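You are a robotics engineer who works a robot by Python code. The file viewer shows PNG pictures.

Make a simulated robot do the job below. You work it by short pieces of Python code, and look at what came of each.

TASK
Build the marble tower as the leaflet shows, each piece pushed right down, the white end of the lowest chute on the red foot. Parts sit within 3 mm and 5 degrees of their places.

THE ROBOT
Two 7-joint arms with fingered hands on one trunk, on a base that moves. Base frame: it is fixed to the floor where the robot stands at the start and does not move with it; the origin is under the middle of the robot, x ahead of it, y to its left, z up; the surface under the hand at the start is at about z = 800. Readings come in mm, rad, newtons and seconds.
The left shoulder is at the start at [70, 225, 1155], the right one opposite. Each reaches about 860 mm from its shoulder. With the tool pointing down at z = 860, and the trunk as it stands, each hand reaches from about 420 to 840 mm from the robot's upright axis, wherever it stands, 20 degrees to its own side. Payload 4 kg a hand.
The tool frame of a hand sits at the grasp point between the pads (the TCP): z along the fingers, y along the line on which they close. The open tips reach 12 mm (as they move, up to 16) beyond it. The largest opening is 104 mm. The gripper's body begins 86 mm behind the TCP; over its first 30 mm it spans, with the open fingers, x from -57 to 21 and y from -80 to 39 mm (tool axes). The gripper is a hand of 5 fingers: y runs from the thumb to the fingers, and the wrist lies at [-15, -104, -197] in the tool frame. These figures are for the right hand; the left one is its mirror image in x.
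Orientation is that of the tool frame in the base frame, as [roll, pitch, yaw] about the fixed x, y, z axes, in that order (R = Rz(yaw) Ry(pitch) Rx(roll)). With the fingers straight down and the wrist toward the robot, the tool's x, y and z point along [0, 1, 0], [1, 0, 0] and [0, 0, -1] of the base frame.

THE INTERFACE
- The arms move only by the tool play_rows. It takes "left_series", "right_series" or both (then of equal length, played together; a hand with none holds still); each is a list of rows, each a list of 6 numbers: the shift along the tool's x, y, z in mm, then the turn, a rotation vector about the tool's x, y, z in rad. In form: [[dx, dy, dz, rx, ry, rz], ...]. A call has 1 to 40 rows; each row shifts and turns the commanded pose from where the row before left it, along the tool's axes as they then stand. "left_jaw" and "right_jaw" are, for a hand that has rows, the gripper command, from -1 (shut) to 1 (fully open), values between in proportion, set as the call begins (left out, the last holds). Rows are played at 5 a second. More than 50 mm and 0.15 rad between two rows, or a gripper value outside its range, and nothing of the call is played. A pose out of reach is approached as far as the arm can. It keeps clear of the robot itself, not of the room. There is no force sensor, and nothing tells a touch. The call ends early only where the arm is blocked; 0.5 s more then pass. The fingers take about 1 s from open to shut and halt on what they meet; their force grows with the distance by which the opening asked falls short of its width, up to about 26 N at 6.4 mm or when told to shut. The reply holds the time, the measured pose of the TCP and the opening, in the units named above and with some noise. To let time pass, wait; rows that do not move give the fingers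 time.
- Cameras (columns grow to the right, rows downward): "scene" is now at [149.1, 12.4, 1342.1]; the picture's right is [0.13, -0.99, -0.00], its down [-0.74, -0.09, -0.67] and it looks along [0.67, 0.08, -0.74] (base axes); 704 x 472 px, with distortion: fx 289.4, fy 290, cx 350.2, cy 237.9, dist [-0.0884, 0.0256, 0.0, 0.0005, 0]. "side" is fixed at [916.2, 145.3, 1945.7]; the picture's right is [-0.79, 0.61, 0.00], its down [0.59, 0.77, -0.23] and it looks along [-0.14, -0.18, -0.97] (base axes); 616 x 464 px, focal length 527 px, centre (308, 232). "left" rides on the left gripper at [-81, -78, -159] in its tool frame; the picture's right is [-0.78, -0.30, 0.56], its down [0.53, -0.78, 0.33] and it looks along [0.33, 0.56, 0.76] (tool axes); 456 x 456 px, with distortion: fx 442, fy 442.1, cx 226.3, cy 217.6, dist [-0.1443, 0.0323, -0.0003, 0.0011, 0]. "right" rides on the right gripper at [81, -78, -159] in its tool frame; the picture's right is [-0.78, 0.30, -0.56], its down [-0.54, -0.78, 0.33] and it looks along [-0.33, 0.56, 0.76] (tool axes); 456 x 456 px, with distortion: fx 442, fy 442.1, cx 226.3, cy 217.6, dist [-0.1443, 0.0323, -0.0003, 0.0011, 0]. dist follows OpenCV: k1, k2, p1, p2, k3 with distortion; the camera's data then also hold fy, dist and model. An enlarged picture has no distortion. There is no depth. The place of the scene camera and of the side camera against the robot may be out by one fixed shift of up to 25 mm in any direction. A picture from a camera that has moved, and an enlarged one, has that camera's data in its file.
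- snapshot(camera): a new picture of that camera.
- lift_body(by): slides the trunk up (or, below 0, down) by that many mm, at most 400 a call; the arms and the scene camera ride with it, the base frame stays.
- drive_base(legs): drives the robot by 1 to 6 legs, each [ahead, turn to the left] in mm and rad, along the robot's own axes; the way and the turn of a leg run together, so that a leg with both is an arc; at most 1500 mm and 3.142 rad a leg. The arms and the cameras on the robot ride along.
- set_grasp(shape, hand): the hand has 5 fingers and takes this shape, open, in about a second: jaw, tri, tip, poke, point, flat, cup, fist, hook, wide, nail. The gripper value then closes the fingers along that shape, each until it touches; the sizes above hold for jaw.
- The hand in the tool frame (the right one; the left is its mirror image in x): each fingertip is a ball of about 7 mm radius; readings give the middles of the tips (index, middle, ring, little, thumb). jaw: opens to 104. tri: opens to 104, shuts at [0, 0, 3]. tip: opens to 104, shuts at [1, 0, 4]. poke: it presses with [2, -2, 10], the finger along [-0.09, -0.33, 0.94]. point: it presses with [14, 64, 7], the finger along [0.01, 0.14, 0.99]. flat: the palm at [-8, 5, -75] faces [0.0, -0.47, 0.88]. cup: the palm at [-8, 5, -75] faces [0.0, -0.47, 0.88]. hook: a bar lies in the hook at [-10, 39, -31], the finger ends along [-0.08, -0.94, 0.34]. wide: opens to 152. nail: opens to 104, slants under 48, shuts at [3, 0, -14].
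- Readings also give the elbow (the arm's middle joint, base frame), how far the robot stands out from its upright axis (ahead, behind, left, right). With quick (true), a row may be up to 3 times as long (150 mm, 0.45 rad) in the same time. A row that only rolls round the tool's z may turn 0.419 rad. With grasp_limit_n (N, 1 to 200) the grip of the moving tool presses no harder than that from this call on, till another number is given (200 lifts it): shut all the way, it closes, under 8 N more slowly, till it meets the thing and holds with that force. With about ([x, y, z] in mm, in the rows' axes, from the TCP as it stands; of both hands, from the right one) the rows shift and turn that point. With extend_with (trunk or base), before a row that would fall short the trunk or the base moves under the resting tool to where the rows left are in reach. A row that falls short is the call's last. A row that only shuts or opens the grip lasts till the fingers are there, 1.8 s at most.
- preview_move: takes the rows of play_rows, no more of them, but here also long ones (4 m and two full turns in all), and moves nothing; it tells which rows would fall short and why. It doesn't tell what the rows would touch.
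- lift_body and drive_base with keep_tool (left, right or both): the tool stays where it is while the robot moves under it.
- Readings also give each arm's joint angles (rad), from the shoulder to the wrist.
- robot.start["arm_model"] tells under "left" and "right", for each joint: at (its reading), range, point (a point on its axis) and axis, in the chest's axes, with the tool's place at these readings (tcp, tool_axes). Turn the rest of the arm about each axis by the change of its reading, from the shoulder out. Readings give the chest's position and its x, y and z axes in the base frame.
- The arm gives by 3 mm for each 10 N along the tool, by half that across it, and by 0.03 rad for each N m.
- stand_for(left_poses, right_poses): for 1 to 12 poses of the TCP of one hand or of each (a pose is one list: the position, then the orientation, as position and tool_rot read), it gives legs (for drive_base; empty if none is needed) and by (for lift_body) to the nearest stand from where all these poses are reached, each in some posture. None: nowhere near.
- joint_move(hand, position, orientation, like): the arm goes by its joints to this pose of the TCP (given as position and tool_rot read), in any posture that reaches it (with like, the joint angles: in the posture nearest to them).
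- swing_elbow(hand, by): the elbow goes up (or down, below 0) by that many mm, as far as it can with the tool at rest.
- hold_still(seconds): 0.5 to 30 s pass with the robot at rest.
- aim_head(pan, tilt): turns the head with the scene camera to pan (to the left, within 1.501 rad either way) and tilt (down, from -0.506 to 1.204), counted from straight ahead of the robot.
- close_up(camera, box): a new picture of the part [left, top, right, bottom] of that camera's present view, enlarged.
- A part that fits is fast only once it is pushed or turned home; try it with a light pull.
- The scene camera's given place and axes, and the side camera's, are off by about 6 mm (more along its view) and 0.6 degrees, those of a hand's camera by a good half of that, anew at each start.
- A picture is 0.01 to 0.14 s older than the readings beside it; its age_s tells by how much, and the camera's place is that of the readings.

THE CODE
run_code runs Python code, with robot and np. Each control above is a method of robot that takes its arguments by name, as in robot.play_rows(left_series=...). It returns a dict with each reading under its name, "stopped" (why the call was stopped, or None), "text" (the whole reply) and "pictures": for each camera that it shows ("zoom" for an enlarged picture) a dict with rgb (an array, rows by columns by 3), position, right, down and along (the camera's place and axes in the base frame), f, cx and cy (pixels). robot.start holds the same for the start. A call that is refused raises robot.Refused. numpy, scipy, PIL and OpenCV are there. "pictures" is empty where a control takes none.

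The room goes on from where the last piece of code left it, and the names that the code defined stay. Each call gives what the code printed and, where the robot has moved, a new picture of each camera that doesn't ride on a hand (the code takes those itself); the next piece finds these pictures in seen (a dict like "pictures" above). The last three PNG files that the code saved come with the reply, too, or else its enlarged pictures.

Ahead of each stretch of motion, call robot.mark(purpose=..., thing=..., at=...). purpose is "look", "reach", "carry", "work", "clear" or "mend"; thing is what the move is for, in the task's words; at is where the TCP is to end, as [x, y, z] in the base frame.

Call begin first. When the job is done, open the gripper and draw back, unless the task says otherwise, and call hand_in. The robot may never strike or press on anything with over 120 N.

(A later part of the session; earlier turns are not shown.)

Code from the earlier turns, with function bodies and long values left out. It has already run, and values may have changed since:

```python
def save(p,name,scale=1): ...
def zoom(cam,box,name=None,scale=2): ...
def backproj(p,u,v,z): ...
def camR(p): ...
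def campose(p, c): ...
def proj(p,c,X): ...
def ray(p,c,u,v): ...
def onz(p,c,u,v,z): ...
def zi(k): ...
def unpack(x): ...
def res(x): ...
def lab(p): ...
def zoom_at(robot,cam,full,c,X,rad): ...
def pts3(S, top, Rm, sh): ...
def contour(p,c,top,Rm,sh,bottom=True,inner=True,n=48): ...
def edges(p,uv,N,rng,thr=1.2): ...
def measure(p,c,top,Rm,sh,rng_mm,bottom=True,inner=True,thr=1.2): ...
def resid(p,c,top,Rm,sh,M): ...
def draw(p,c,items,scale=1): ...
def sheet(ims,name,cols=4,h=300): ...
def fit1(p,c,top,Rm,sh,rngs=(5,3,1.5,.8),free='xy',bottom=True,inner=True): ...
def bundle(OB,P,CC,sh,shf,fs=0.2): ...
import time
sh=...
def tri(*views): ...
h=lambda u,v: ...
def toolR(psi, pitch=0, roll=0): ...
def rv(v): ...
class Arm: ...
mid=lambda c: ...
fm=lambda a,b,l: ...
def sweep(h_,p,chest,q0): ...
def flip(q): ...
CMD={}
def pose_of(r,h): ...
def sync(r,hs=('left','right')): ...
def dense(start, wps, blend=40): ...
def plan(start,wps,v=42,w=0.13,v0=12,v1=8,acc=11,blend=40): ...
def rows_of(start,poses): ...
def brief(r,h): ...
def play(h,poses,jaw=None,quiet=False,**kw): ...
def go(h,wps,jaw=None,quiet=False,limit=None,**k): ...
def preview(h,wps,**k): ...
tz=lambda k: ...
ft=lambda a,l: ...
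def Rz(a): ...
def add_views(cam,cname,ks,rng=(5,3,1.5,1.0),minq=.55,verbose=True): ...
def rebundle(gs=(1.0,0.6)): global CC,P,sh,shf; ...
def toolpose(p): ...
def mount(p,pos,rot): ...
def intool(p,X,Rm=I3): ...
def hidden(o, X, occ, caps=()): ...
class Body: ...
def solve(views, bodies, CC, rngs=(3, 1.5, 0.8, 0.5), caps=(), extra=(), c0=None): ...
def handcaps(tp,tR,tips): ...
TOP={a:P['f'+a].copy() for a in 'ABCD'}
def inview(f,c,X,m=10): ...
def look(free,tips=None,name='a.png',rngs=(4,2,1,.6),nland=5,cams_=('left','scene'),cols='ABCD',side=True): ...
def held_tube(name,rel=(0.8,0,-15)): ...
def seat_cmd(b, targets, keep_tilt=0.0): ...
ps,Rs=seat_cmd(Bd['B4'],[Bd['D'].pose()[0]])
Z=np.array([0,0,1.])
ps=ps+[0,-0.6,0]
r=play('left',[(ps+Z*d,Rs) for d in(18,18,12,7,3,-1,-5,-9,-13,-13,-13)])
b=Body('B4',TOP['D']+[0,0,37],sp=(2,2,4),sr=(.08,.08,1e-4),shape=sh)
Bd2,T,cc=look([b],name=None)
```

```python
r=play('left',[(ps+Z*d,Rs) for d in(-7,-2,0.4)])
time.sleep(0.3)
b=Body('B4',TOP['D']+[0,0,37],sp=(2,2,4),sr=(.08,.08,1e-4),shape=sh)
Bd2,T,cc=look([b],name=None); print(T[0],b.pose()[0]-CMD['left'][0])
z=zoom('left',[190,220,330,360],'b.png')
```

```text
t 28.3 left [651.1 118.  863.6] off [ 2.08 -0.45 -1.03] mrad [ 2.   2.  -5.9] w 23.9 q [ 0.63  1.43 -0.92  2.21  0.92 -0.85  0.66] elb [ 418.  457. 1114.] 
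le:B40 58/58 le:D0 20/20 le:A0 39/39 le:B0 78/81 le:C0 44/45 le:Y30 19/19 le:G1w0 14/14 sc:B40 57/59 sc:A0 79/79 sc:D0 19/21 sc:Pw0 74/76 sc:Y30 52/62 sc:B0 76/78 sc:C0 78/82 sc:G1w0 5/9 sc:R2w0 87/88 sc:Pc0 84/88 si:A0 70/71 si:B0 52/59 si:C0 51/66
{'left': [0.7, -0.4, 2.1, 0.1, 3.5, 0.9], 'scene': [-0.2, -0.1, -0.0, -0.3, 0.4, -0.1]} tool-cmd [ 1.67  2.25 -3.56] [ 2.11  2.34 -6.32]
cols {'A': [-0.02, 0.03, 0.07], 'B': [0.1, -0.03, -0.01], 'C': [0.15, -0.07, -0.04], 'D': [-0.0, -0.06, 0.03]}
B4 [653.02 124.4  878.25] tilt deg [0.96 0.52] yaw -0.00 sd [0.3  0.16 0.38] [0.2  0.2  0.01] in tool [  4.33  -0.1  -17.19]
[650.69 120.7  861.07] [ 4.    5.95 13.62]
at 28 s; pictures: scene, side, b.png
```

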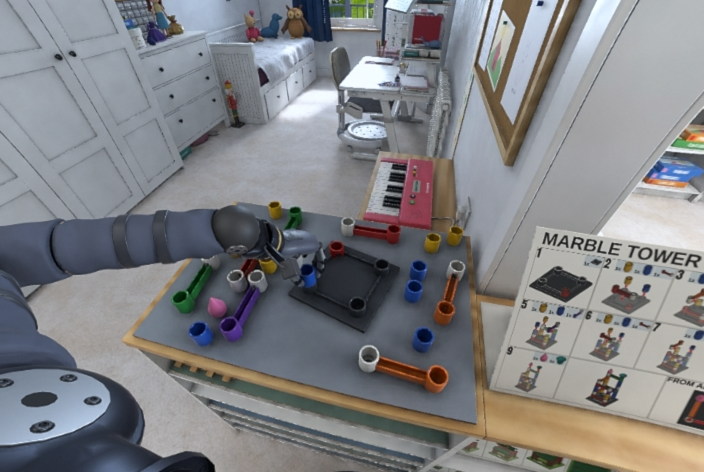

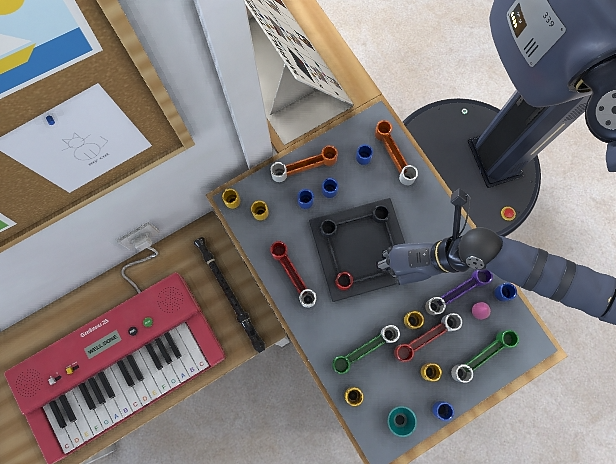

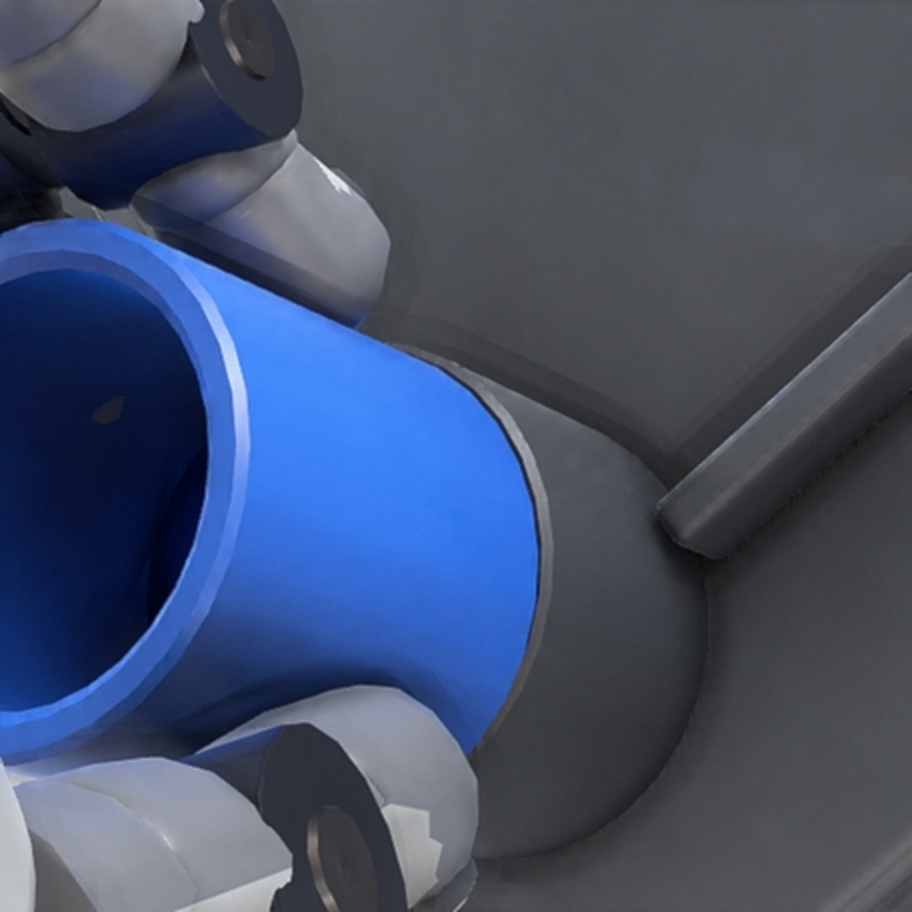

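```python
ps=ps+[-0.4,-0.3,-1.0]
r=play('left',[(ps+Z*d,Rs) for d in(8,17,17,11,6,2,-2,-5,-7,-7)])
r=play('left',[(ps+Z*d,Rs) for d in(-7,-6,-5)],jaw=-1,grasp_limit_n=2); print(r['left_fingertips'])
time.sleep(0.3)
b=Body('B4',TOP['D']+[0,0,37],sp=(2,2,4),sr=(.08,.08,1e-4),shape=sh)
Bd2,T,cc=look([b],name=None); print(T[0],b.pose()[0]-CMD['left'][0])
z=zoom('left',[190,220,330,360],'b.png')
```

```text
t 30.4 left [649.1 119.  861.9] off [0.48 0.85 5.67] mrad [-1.5 -6.5 -5.9] w 24.0 q [ 0.62  1.43 -0.92  2.21  0.9  -0.84  0.67] elb [ 418.  457. 1114.] 
t 31.5 left [648.8 118.5 860.3] off [0.18 0.35 2.07] mrad [-1.1 -0.7 -4.9] w 28.0 q [ 0.62  1.43 -0.92  2.21  0.9  -0.84  0.67] elb [ 418.  456. 1112.] 
[[-9.0, 17.1, 4.0], [9.7, 19.2, 2.7], [24.7, -4.2, -65.5], [37.7, -6.3, -70.4], [-1.5, -23.5, 3.3]]
le:B40 57/57 le:D0 18/19 le:A0 38/38 le:B0 77/81 le:C0 50/51 le:Y30 20/20 le:G1w0 15/15 sc:B40 53/54 sc:A0 80/85 sc:D0 17/18 sc:Pw0 73/74 sc:Y30 43/49 sc:B0 76/78 sc:C0 78/81 sc:G1w0 4/13 sc:R2w0 86/88 sc:Pc0 84/88 si:A0 70/71 si:B0 54/61 si:C0 48/65
{'left': [-0.4, 0.2, 2.3, -1.0, 2.5, -1.0], 'scene': [-0.3, -0.1, -0.1, -0.3, 0.4, -0.0]} tool-cmd [1.37 1.6  0.13] [-1.17  0.27 -6.14]
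cols {'A': [-0.06, 0.04, 0.03], 'B': [0.06, -0.01, -0.06], 'C': [0.1, -0.05, -0.07], 'D': [-0.02, -0.03, 0.02]}
B4 [651.95 123.69 878.12] tilt deg [-0.14 -0.04] yaw -0.00 sd [0.33 0.16 0.41] [0.21 0.21 0.01] in tool [  4.28  -0.45 -19.78]
[649.99 119.75 858.36] [ 3.33  5.55 19.89]
at 31 s; pictures: scene, side, b.png
```

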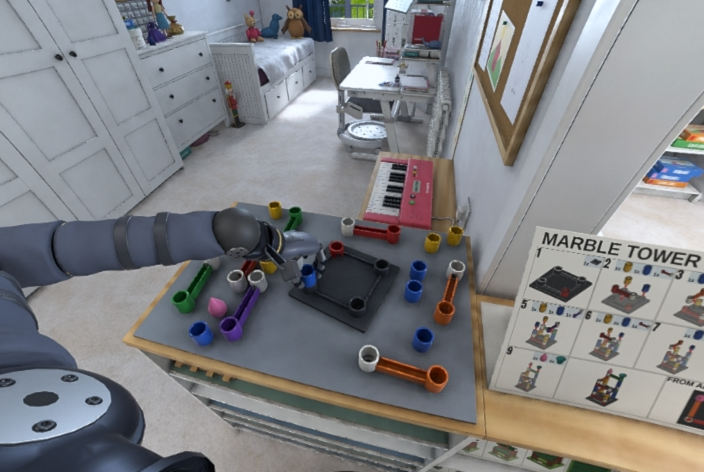

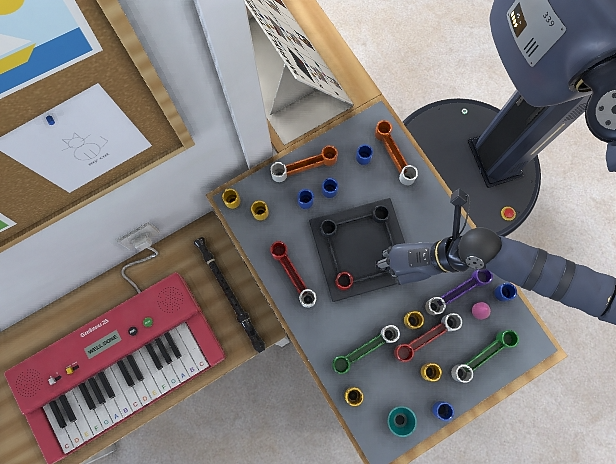

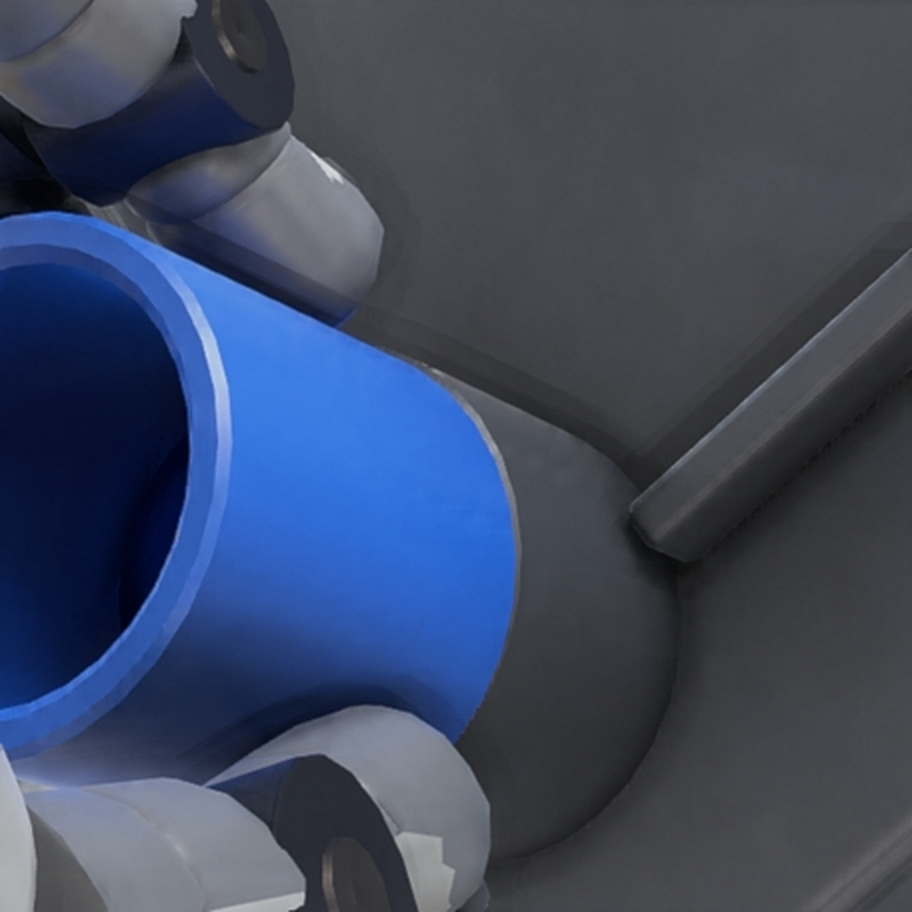

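```python
r=play('left',[(ps+Z*d,Rs) for d in(-2.5,-0.6)])
time.sleep(0.3)
b=Body('B4',TOP['D']+[0,0,37],sp=(2,2,4),sr=(.08,.08,1e-4),shape=sh)
Bd2,T,cc=look([b],name=None); print(T[0],b.pose()[0]-CMD['left'][0])
z=zoom('left',[190,220,330,360],'b.png')
```

```text
t 32.3 left [649.6 119.1 861.8] off [ 0.98  0.95 -0.83] mrad [ 2.   2.  -5.9] w 27.9 q [ 0.62  1.43 -0.92  2.21  0.91 -0.85  0.66] elb [ 416.  458. 1117.] 
le:B40 55/55 le:D0 20/20 le:A0 37/37 le:B0 79/83 le:C0 46/46 le:Y30 21/21 le:G1w0 15/15 sc:B40 54/56 sc:A0 80/80 sc:D0 20/29 sc:Pw0 73/75 sc:Y30 48/62 sc:B0 78/78 sc:C0 77/81 sc:G1w0 5/10 sc:R2w0 85/89 sc:Pc0 84/88 si:A0 71/71 si:B0 51/59 si:C0 48/65
{'left': [-0.4, 0.6, 1.8, -0.4, 3.2, -0.4], 'scene': [-0.1, -0.0, 0.2, -0.2, 0.2, 0.0]} tool-cmd [ 1.22  2.62 -2.42] [ 1.63  3.01 -6.05]
cols {'A': [-0.04, 0.02, 0.05], 'B': [0.05, -0.03, -0.05], 'C': [0.1, -0.08, -0.07], 'D': [-0.0, -0.04, 0.0]}
B4 [652.46 125.89 879.92] tilt deg [1.51 2.04] yaw -0.03 sd [0.34 0.16 0.42] [0.21 0.22 0.01] in tool [  5.64  -0.67 -19.74]
[649.84 120.76 860.21] [ 3.84  7.75 17.29]
at 32 s; pictures: scene, side, b.png
```

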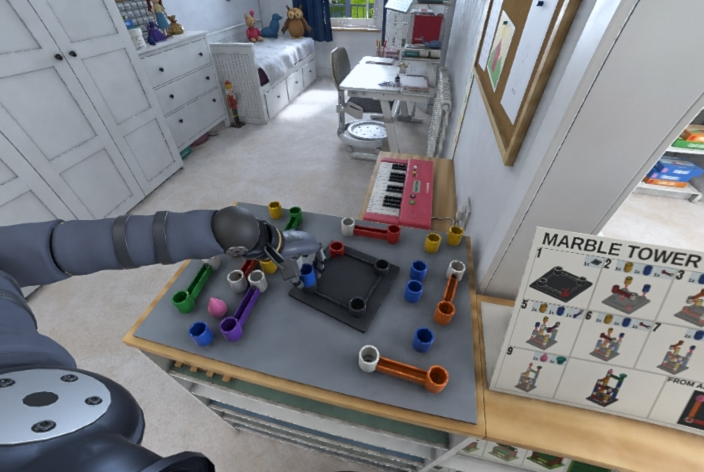

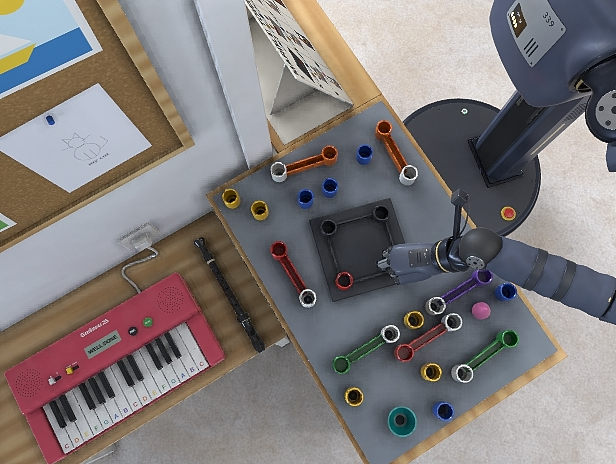

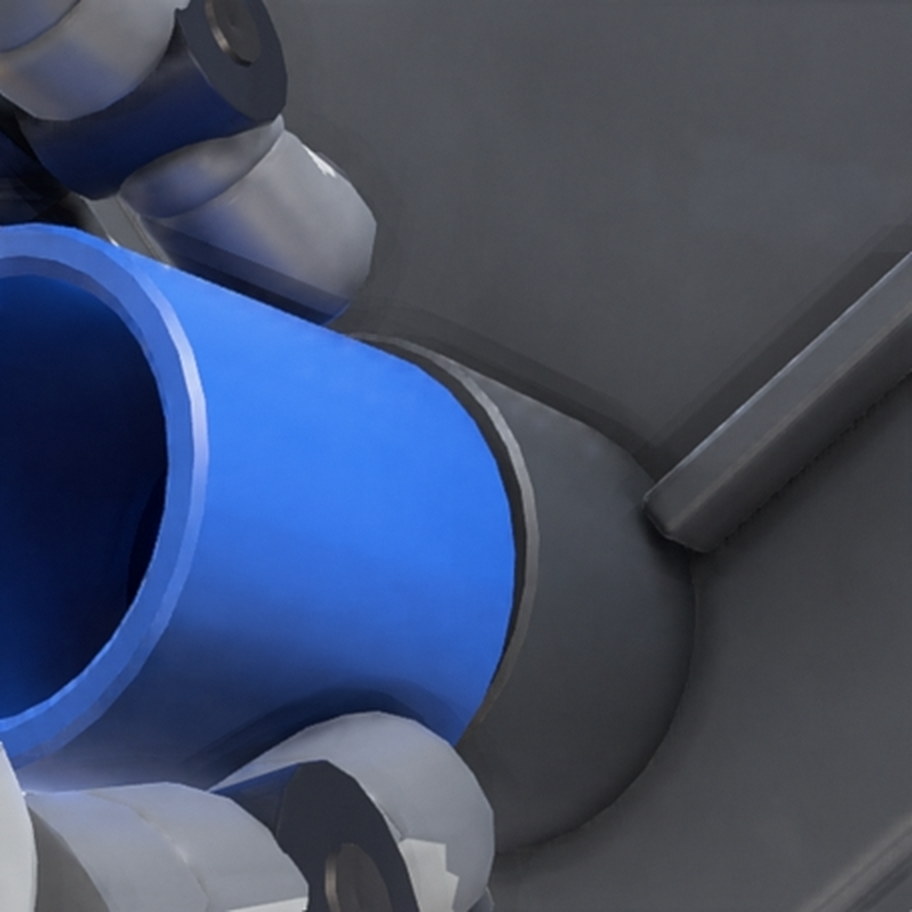

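```python
ps=ps+[0.15,-0.5,0]
r=play('left',[(ps+Z*d,Rs) for d in(-3,-6)])
robot.mark(purpose='clear',thing='blue tube',at=list(ps+[0,0,60]))
r=play('left',[(ps+Z*-5,Rs)]*2,jaw=0.05,grasp_limit_n=200)
time.sleep(0.3)
b=Body('B4',TOP['D']+[0,0,36],sp=(2,2,4),sr=(.08,.08,1e-4),shape=sh)
Bd2,T,cc=look([b],name=None); print(T[0],b.pose()[0]-CMD['left'][0])
z=zoom('left',[150,190,370,410],'b.png')
```

```text
t 33.2 left [649.6 118.6 856.6] off [ 0.83  0.95 -0.63] mrad [ 2.   2.  -5.9] w 27.9 q [ 0.61  1.42 -0.93  2.2   0.89 -0.84  0.67] elb [ 421.  455. 1111.] 
t 34.0 left [650.7 117.4 857.6] off [ 1.93 -0.25 -0.63] mrad [ 0.4  3.2 -5.9] w 35.8 q [ 0.61  1.42 -0.92  2.2   0.9  -0.84  0.67] elb [ 421.  455. 1111.] 
le:B40 59/60 le:D0 19/19 le:A0 34/37 le:B0 43/61 le:C0 45/47 le:Y30 21/21 le:G1w0 15/15 sc:B40 57/59 sc:A0 80/82 sc:D0 20/22 sc:Pw0 73/74 sc:Y30 39/48 sc:B0 21/35 sc:C0 77/80 sc:G1w0 3/11 sc:R2w0 86/88 sc:Pc0 83/88 si:A0 69/71 si:B0 35/62 si:C0 51/66
{'left': [1.3, 1.8, 0.6, 2.6, 4.1, -2.6], 'scene': [-0.4, -0.3, -0.1, 0.1, 0.2, -1.9]} tool-cmd [ 2.05  2.13 -2.07] [-3.71  0.45 -6.05]
cols {'A': [0.07, 0.04, 0.61], 'B': [-0.23, 0.21, -1.11], 'C': [0.33, -0.16, 0.4], 'D': [0.2, -0.08, 0.05]}
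B4 [653.27 125.01 878.53] tilt deg [0.08 0.97] yaw -0.00 sd [0.3  0.17 0.36] [0.2  0.21 0.01] in tool [  5.55  -0.74 -22.41]
[650.82 119.78 856.17] [ 4.5   7.36 20.3 ]
at 34 s; pictures: scene, side, b.png
```

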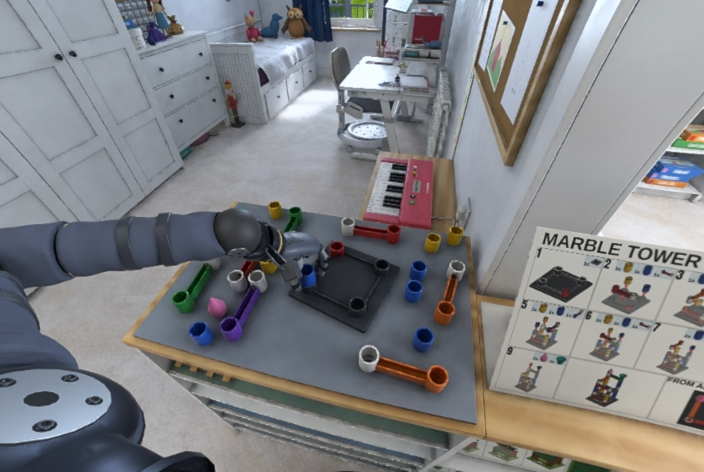

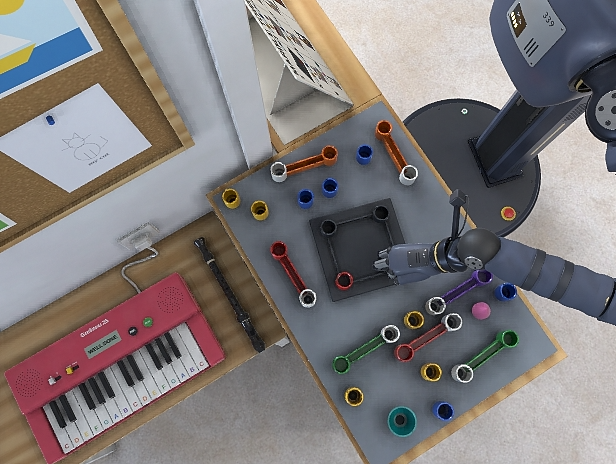

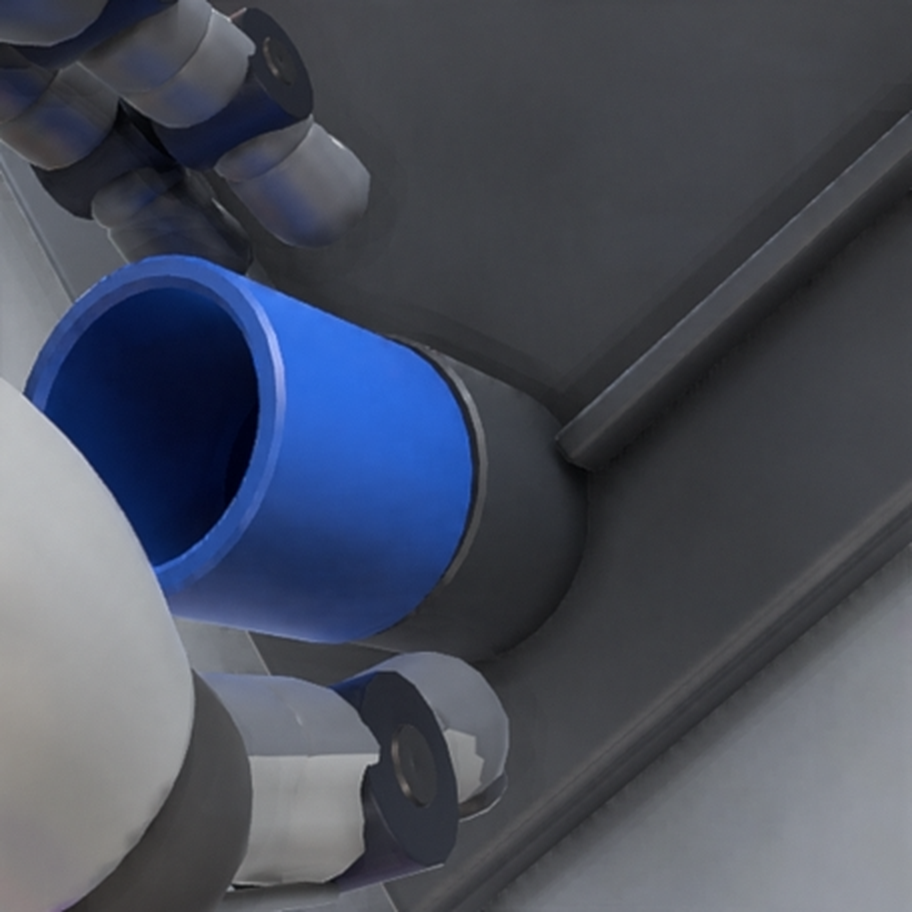

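```python
b=Body('B4',TOP['D']+[0,0,36],sp=(2,2,4),sr=(.08,.08,1e-4),shape=sh)
tips=[[-8,33,4],[9,33,3],0,0,[0,-34,2]]
Bd2,T,cc=look([b],tips=tips); print(T[0],b.pose()[0]-CMD['left'][0])
z=zoom('left',[190,220,330,360],'b.png')
zoom('scene',[255,240,372,318],'c.png')
```

```text
le:B40 67/68 le:D0 23/25 le:A0 32/33 le:B0 42/60 le:C0 45/47 le:Y30 18/18 le:G1w0 15/15 sc:B40 66/68 sc:A0 82/83 sc:D0 19/27 sc:Pw0 74/75 sc:Y30 39/47 sc:B0 21/34 sc:C0 79/81 sc:G1w0 4/15 sc:R2w0 86/88 sc:Pc0 84/88 si:A0 69/71 si:B0 33/65 si:C0 49/66
{'left': [1.3, 1.8, 0.6, 2.4, 4.1, -2.7], 'scene': [-0.4, -0.2, -0.1, 0.1, 0.2, -1.9]} tool-cmd [ 2.08  2.11 -2.1 ] [-3.63  0.54 -5.91]
cols {'A': [0.07, 0.04, 0.62], 'B': [-0.21, 0.21, -1.13], 'C': [0.33, -0.16, 0.41], 'D': [0.21, -0.09, 0.07]}
B4 [653.27 124.99 878.53] tilt deg [0.07 0.96] yaw -0.00 sd [0.28 0.16 0.33] [0.18 0.2  0.01] in tool [  5.54  -0.76 -22.44]
[650.85 119.76 856.13] [ 4.5   7.34 20.3 ]
at 34 s; pictures: a.png, b.png, c.png
```

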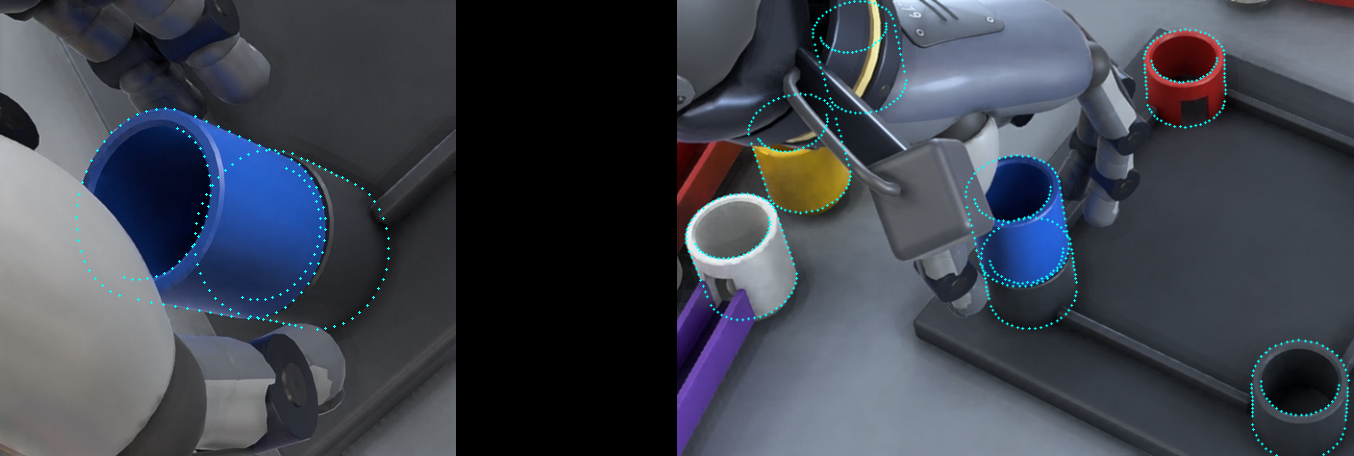

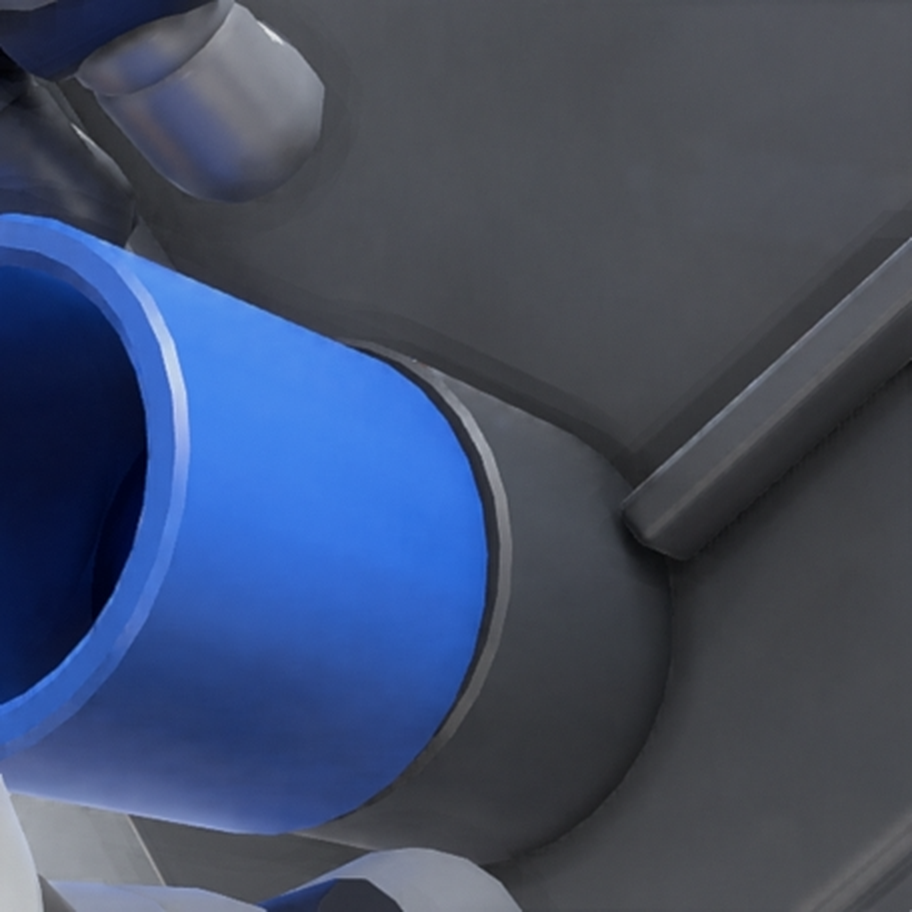

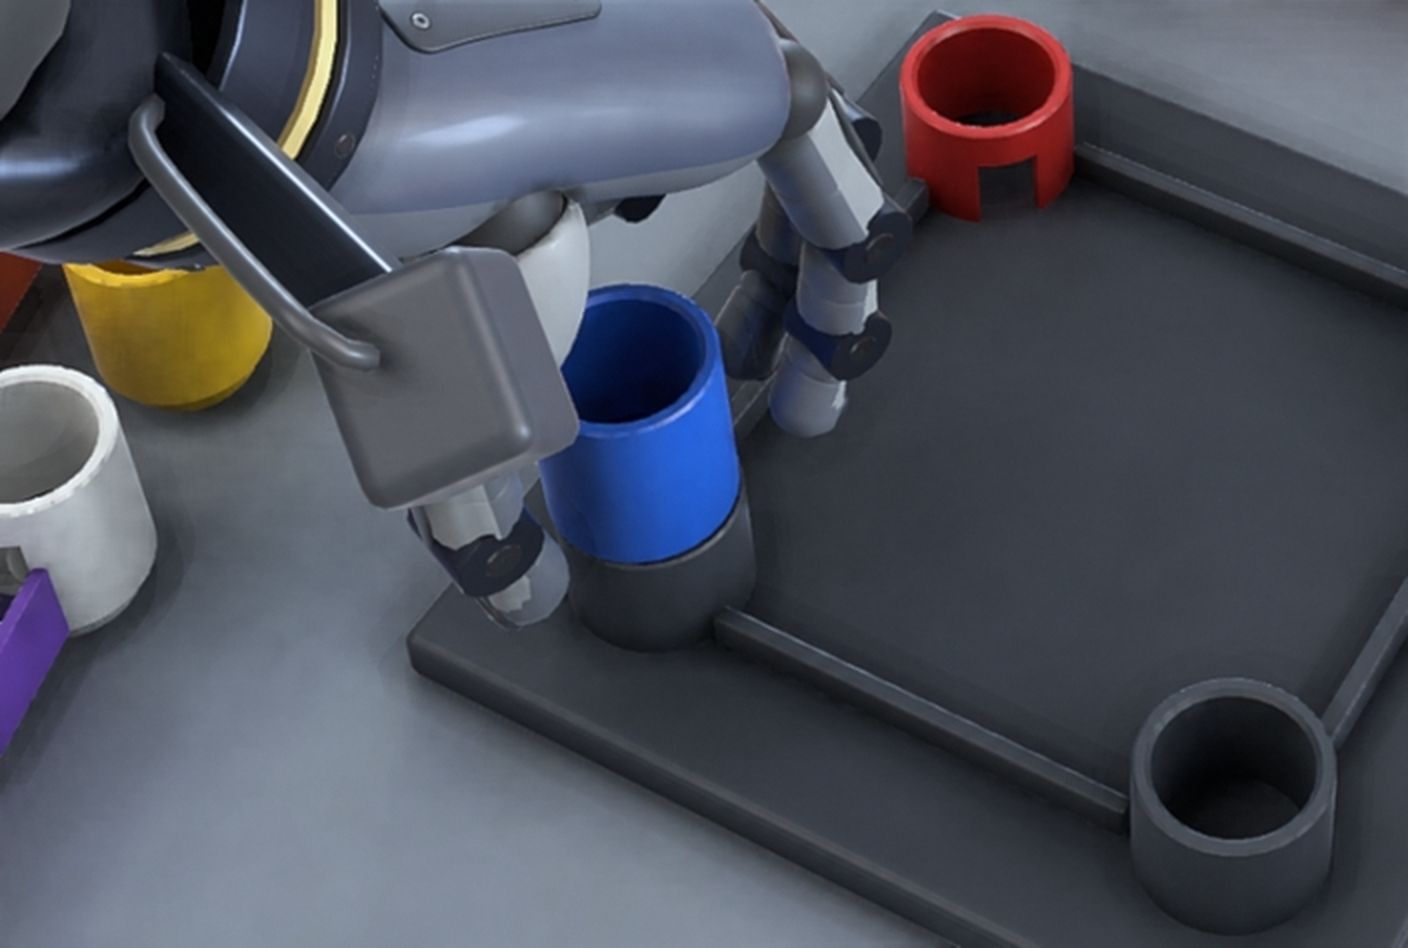

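```python
robot.mark(purpose='mend',thing='blue tube',at=list(ps))
pc,Rc=CMD['left']; rel=T[1].T@(b.pose()[0]-T[0])
tgt=pc+Rc@(rel-[0.8,0.3,-15])+[0,0,1]
r=play('left',[((pc+tgt)/2,toolR(-35)),(tgt,toolR(-35))])
r=play('left',[CMD['left']],jaw=-1); print(r['left_fingertips'])
r=play('left',[(tgt+Z*d,toolR(-35)) for d in(6,14,19,17,13)])
time.sleep(0.3)
b=Body('B4',TOP['D']+[0,0,49],sp=(2,2,4),sr=(.08,.08,1e-4),shape=sh)
Bd2,T,cc=look([b],rngs=(3,1.5,1,.6)); print(T[0],b.pose()[0]-CMD['left'][0])
zoom('scene',[330,230,447,308],'c.png')
```

```text
t 34.9 left [651.3 122.5 865.6] off [ 0.74  0.3  -1.05] mrad [ 0.1  1.9 -4.9] w 55.1 q [ 0.63  1.44 -0.91  2.2   0.95 -0.86  0.64] elb [ 418.  459. 1120.] 
t 36.8 left [651.  122.2 865.1] off [ 0.44  0.   -1.55] mrad [ 1.3  3.5 -4.9] w 27.4 q [ 0.63  1.44 -0.91  2.2   0.95 -0.86  0.64] elb [ 418.  459. 1116.] 
[[-8.0, 19.5, 2.2], [10.2, 20.1, 4.3], [25.9, -6.7, -59.6], [36.0, -8.4, -64.7], [-0.3, -21.3, 2.7]]
t 38.3 left [652.7 123.2 878.3] off [ 2.14  1.   -1.35] mrad [ 1.3  3.5 -4.9] w 27.0 q [ 0.65  1.45 -0.89  2.21  0.99 -0.88  0.62] elb [ 415.  459. 1122.] 
le:B40 61/62 le:D0 48/52 le:A0 40/40 le:B0 80/83 le:Y30 27/27 le:G1w0 28/31 sc:B40 60/64 sc:A0 80/85 sc:D0 47/56 sc:Pw0 73/74 sc:Y30 80/86 sc:G1w0 4/19 sc:B0 78/78 sc:C0 77/81 sc:R2w0 86/88 sc:Pc0 84/88 si:A0 70/71 si:B0 54/63 si:C0 50/65
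{'left': [-0.3, 0.9, 0.5, -0.3, 3.5, 0.7], 'scene': [-0.1, -0.1, -0.0, -0.2, 0.1, -0.0]} tool-cmd [ 0.95  2.04 -3.12] [ 0.38  4.2  -5.74]
cols {'A': [-0.01, 0.04, 0.11], 'B': [0.09, -0.02, -0.02], 'C': [0.16, -0.09, -0.07], 'D': [0.01, -0.09, -0.03]}
B4 [653.5  125.86 891.62] tilt deg [1.27 1.96] yaw -0.02 sd [0.3  0.17 0.38] [0.2  0.2  0.01] in tool [  2.44   0.63 -15.1 ]
[651.51 124.24 876.53] [ 2.93  3.66 11.97]
at 38 s; pictures: scene, side, a.png, c.png
```

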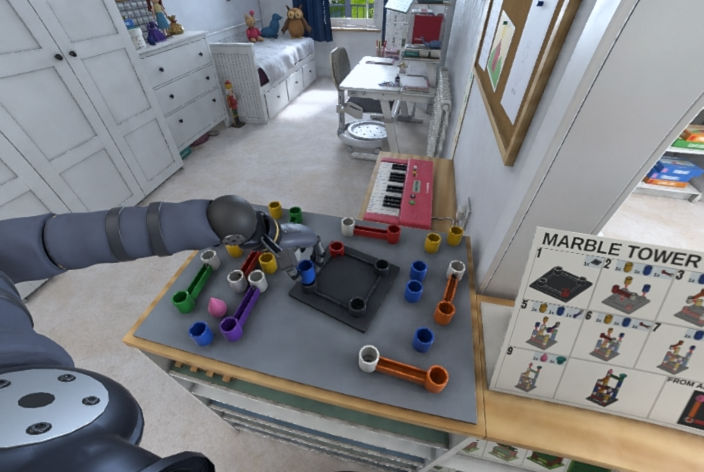

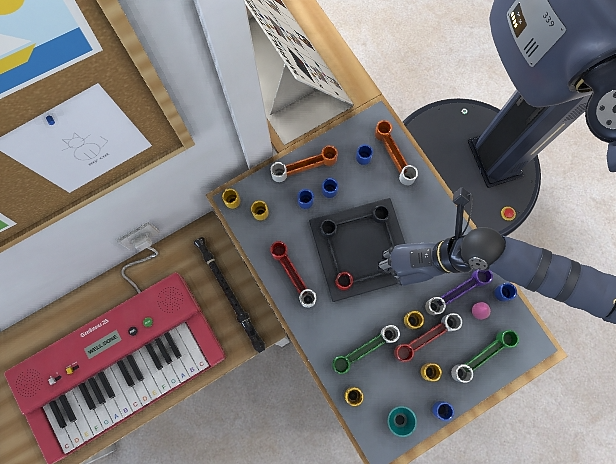

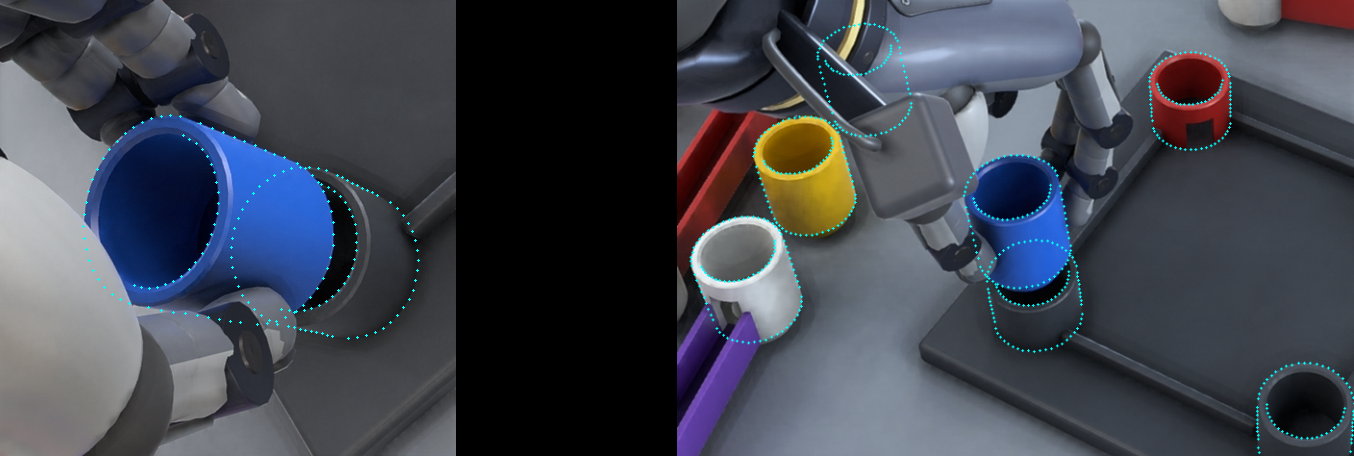

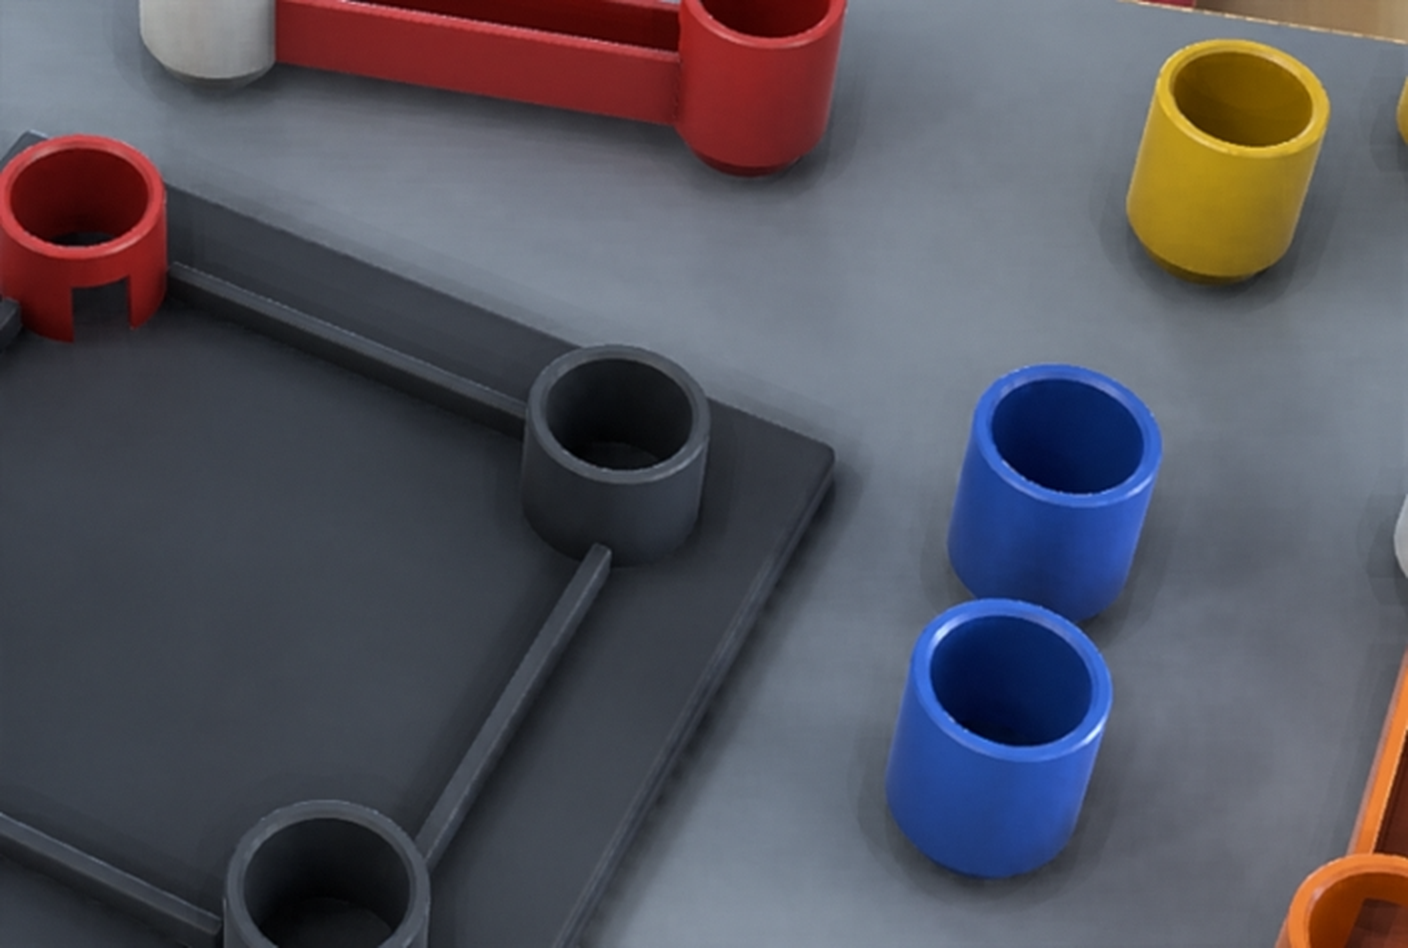

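```python
ps,Rs=seat_cmd(b,[TOP['D']]); ps=ps+[-0.4,0.4,-1]; print(ps-CMD['left'][0])
robot.mark(purpose='work',thing='blue tube',at=list(ps))
r=play('left',[(ps+Z*d,Rs) for d in(12,8,4,0,-4,-7)])
time.sleep(0.2)
b=Body('B4',TOP['D']+[0,0,36],sp=(2,2,4),sr=(.08,.08,1e-4),shape=sh)
Bd2,T,cc=look([b],name=None,rngs=(2,1,.6))
robot.mark(purpose='clear',thing='blue tube',at=list(ps))
r=play('left',[(ps+Z*d,Rs) for d in(-6,-4,-2,0)],jaw=-0.05)
```

```text
[ -1.5   -1.8  -14.77]
t 39.8 left [649.6 120.  863.7] off [ 0.54 -0.4   5.82] mrad [-2.  -8.5 -7.2] w 26.6 q [ 0.71  1.42 -1.    2.22  0.87 -0.89  0.68] elb [ 420.  457. 1114.] 
le:B40 61/63 le:D0 19/21 le:A0 38/38 le:B0 68/72 le:C0 44/45 le:Y30 22/22 le:G1w0 29/30 sc:B40 55/55 sc:A0 78/82 sc:D0 19/21 sc:Pw0 73/73 sc:Y30 47/57 sc:B0 77/78 sc:C0 78/82 sc:G1w0 6/18 sc:R2w0 85/88 sc:Pc0 83/88 si:A0 69/71 si:B0 55/65 si:C0 54/67 si:D0 2/7
{'left': [0.1, 0.6, 1.9, -1.2, 2.9, 0.4], 'scene': [-0.1, -0.1, 0.2, -0.4, 0.3, -0.1]} tool-cmd [1.8  1.27 3.92] [-0.53 -7.84 -6.83]
cols {'A': [0.07, -0.11, 0.05], 'B': [0.11, -0.08, -0.04], 'C': [0.12, -0.08, 0.03], 'D': [0.13, -0.1, -0.01]}
B4 [652.99 123.27 877.93] tilt deg [-0.24 -0.07] yaw -0.00 sd [0.3  0.16 0.36] [0.2  0.21 0.01] in tool [  3.25   0.9  -15.99]
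t 41.1 left [649.2 119.8 864.1] off [ 0.14 -0.6  -0.78] mrad [ 1.9 -1.2 -6.9] w 48.8 q [ 0.72  1.42 -1.    2.23  0.88 -0.9   0.68] elb [ 419.  454. 1115.]
at 41 s; pictures: scene, side, 529_zoom.png, 530_zoom.png, 531_zoom.png
```

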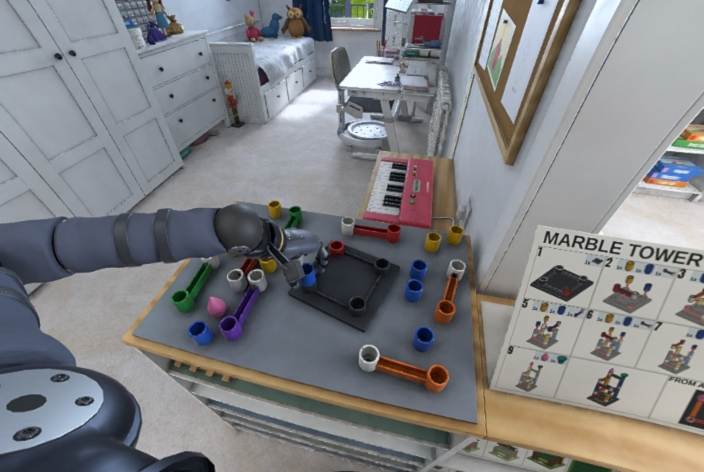

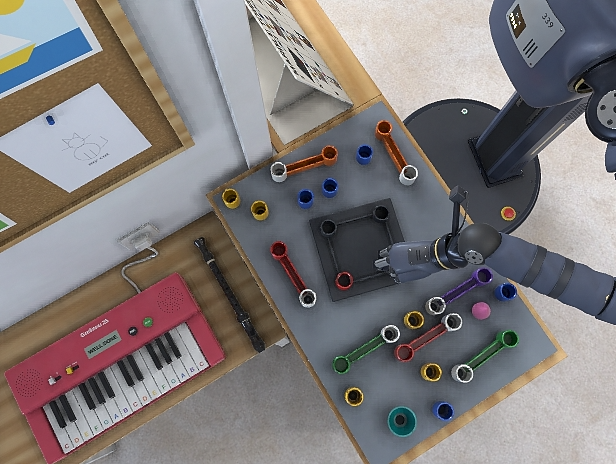

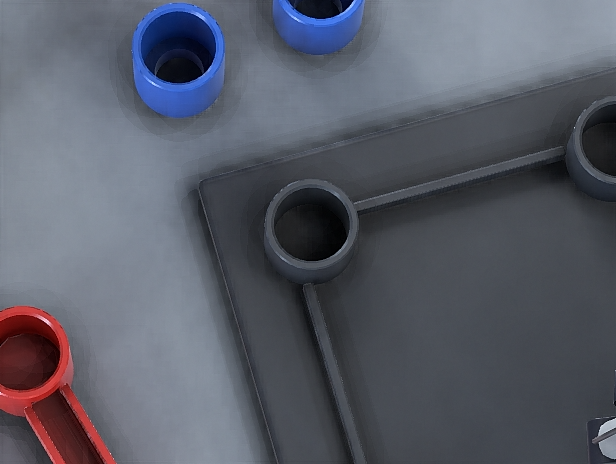

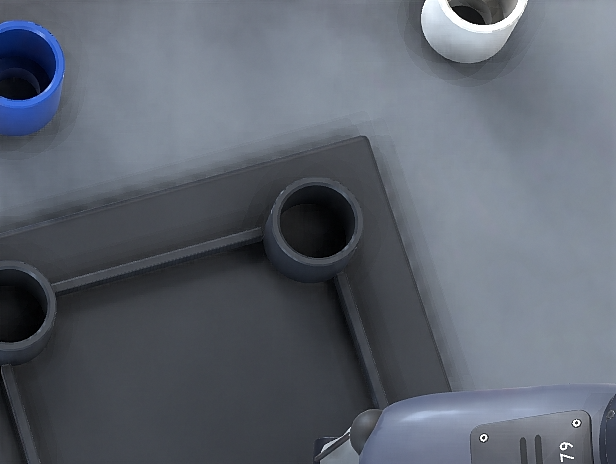

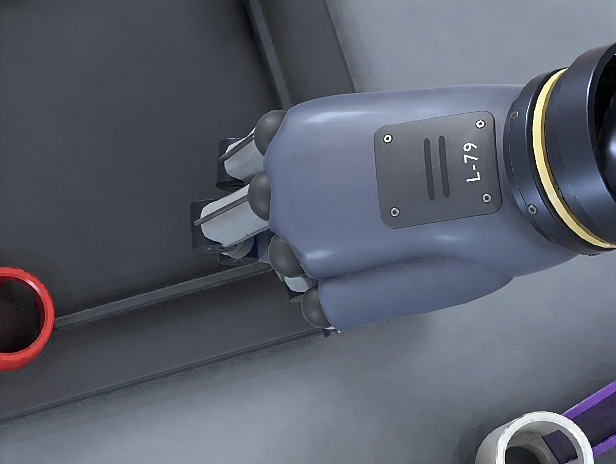

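```python
b=Body('B4',TOP['D']+[0,0,36],sp=(2,2,4),sr=(.08,.08,1e-4),shape=sh)
Bd2,T,cc=look([b],tips=tips,rngs=(2,1,.6),name=None)
z=zoom('left',[190,220,330,360],'b.png')
zoom('scene',[255,240,372,318],'c.png')
```

```text
le:B40 77/78 le:D0 25/26 le:A0 18/28 le:B0 38/55 le:C0 34/44 le:Y30 13/17 le:G1w0 24/28 sc:B40 50/64 sc:A0 80/81 sc:D0 20/26 sc:Pw0 72/73 sc:Y30 55/61 sc:B0 37/80 sc:C0 80/83 sc:G1w0 5/16 sc:R2w0 86/89 sc:Pc0 84/88 si:A0 71/71 si:B0 58/66 si:C0 48/65 si:D0 4/12
{'left': [0.8, 2.5, 0.0, 5.9, -0.8, -4.8], 'scene': [0.2, -0.6, 0.2, -1.0, -0.2, -0.4]} tool-cmd [ 1.26  1.3  -2.55] [-5.87 -7.69 -6.29]
cols {'A': [0.02, -0.03, 0.18], 'B': [-0.05, 0.03, -0.6], 'C': [0.21, -0.17, 0.17], 'D': [0.26, -0.06, 0.03]}
B4 [652.71 124.93 878.46] tilt deg [-0.34  0.89] yaw 0.00 sd [0.26 0.16 0.31] [0.18 0.2  0.01] in tool [  4.66   0.21 -15.95]
at 41 s; pictures: b.png, c.png
```

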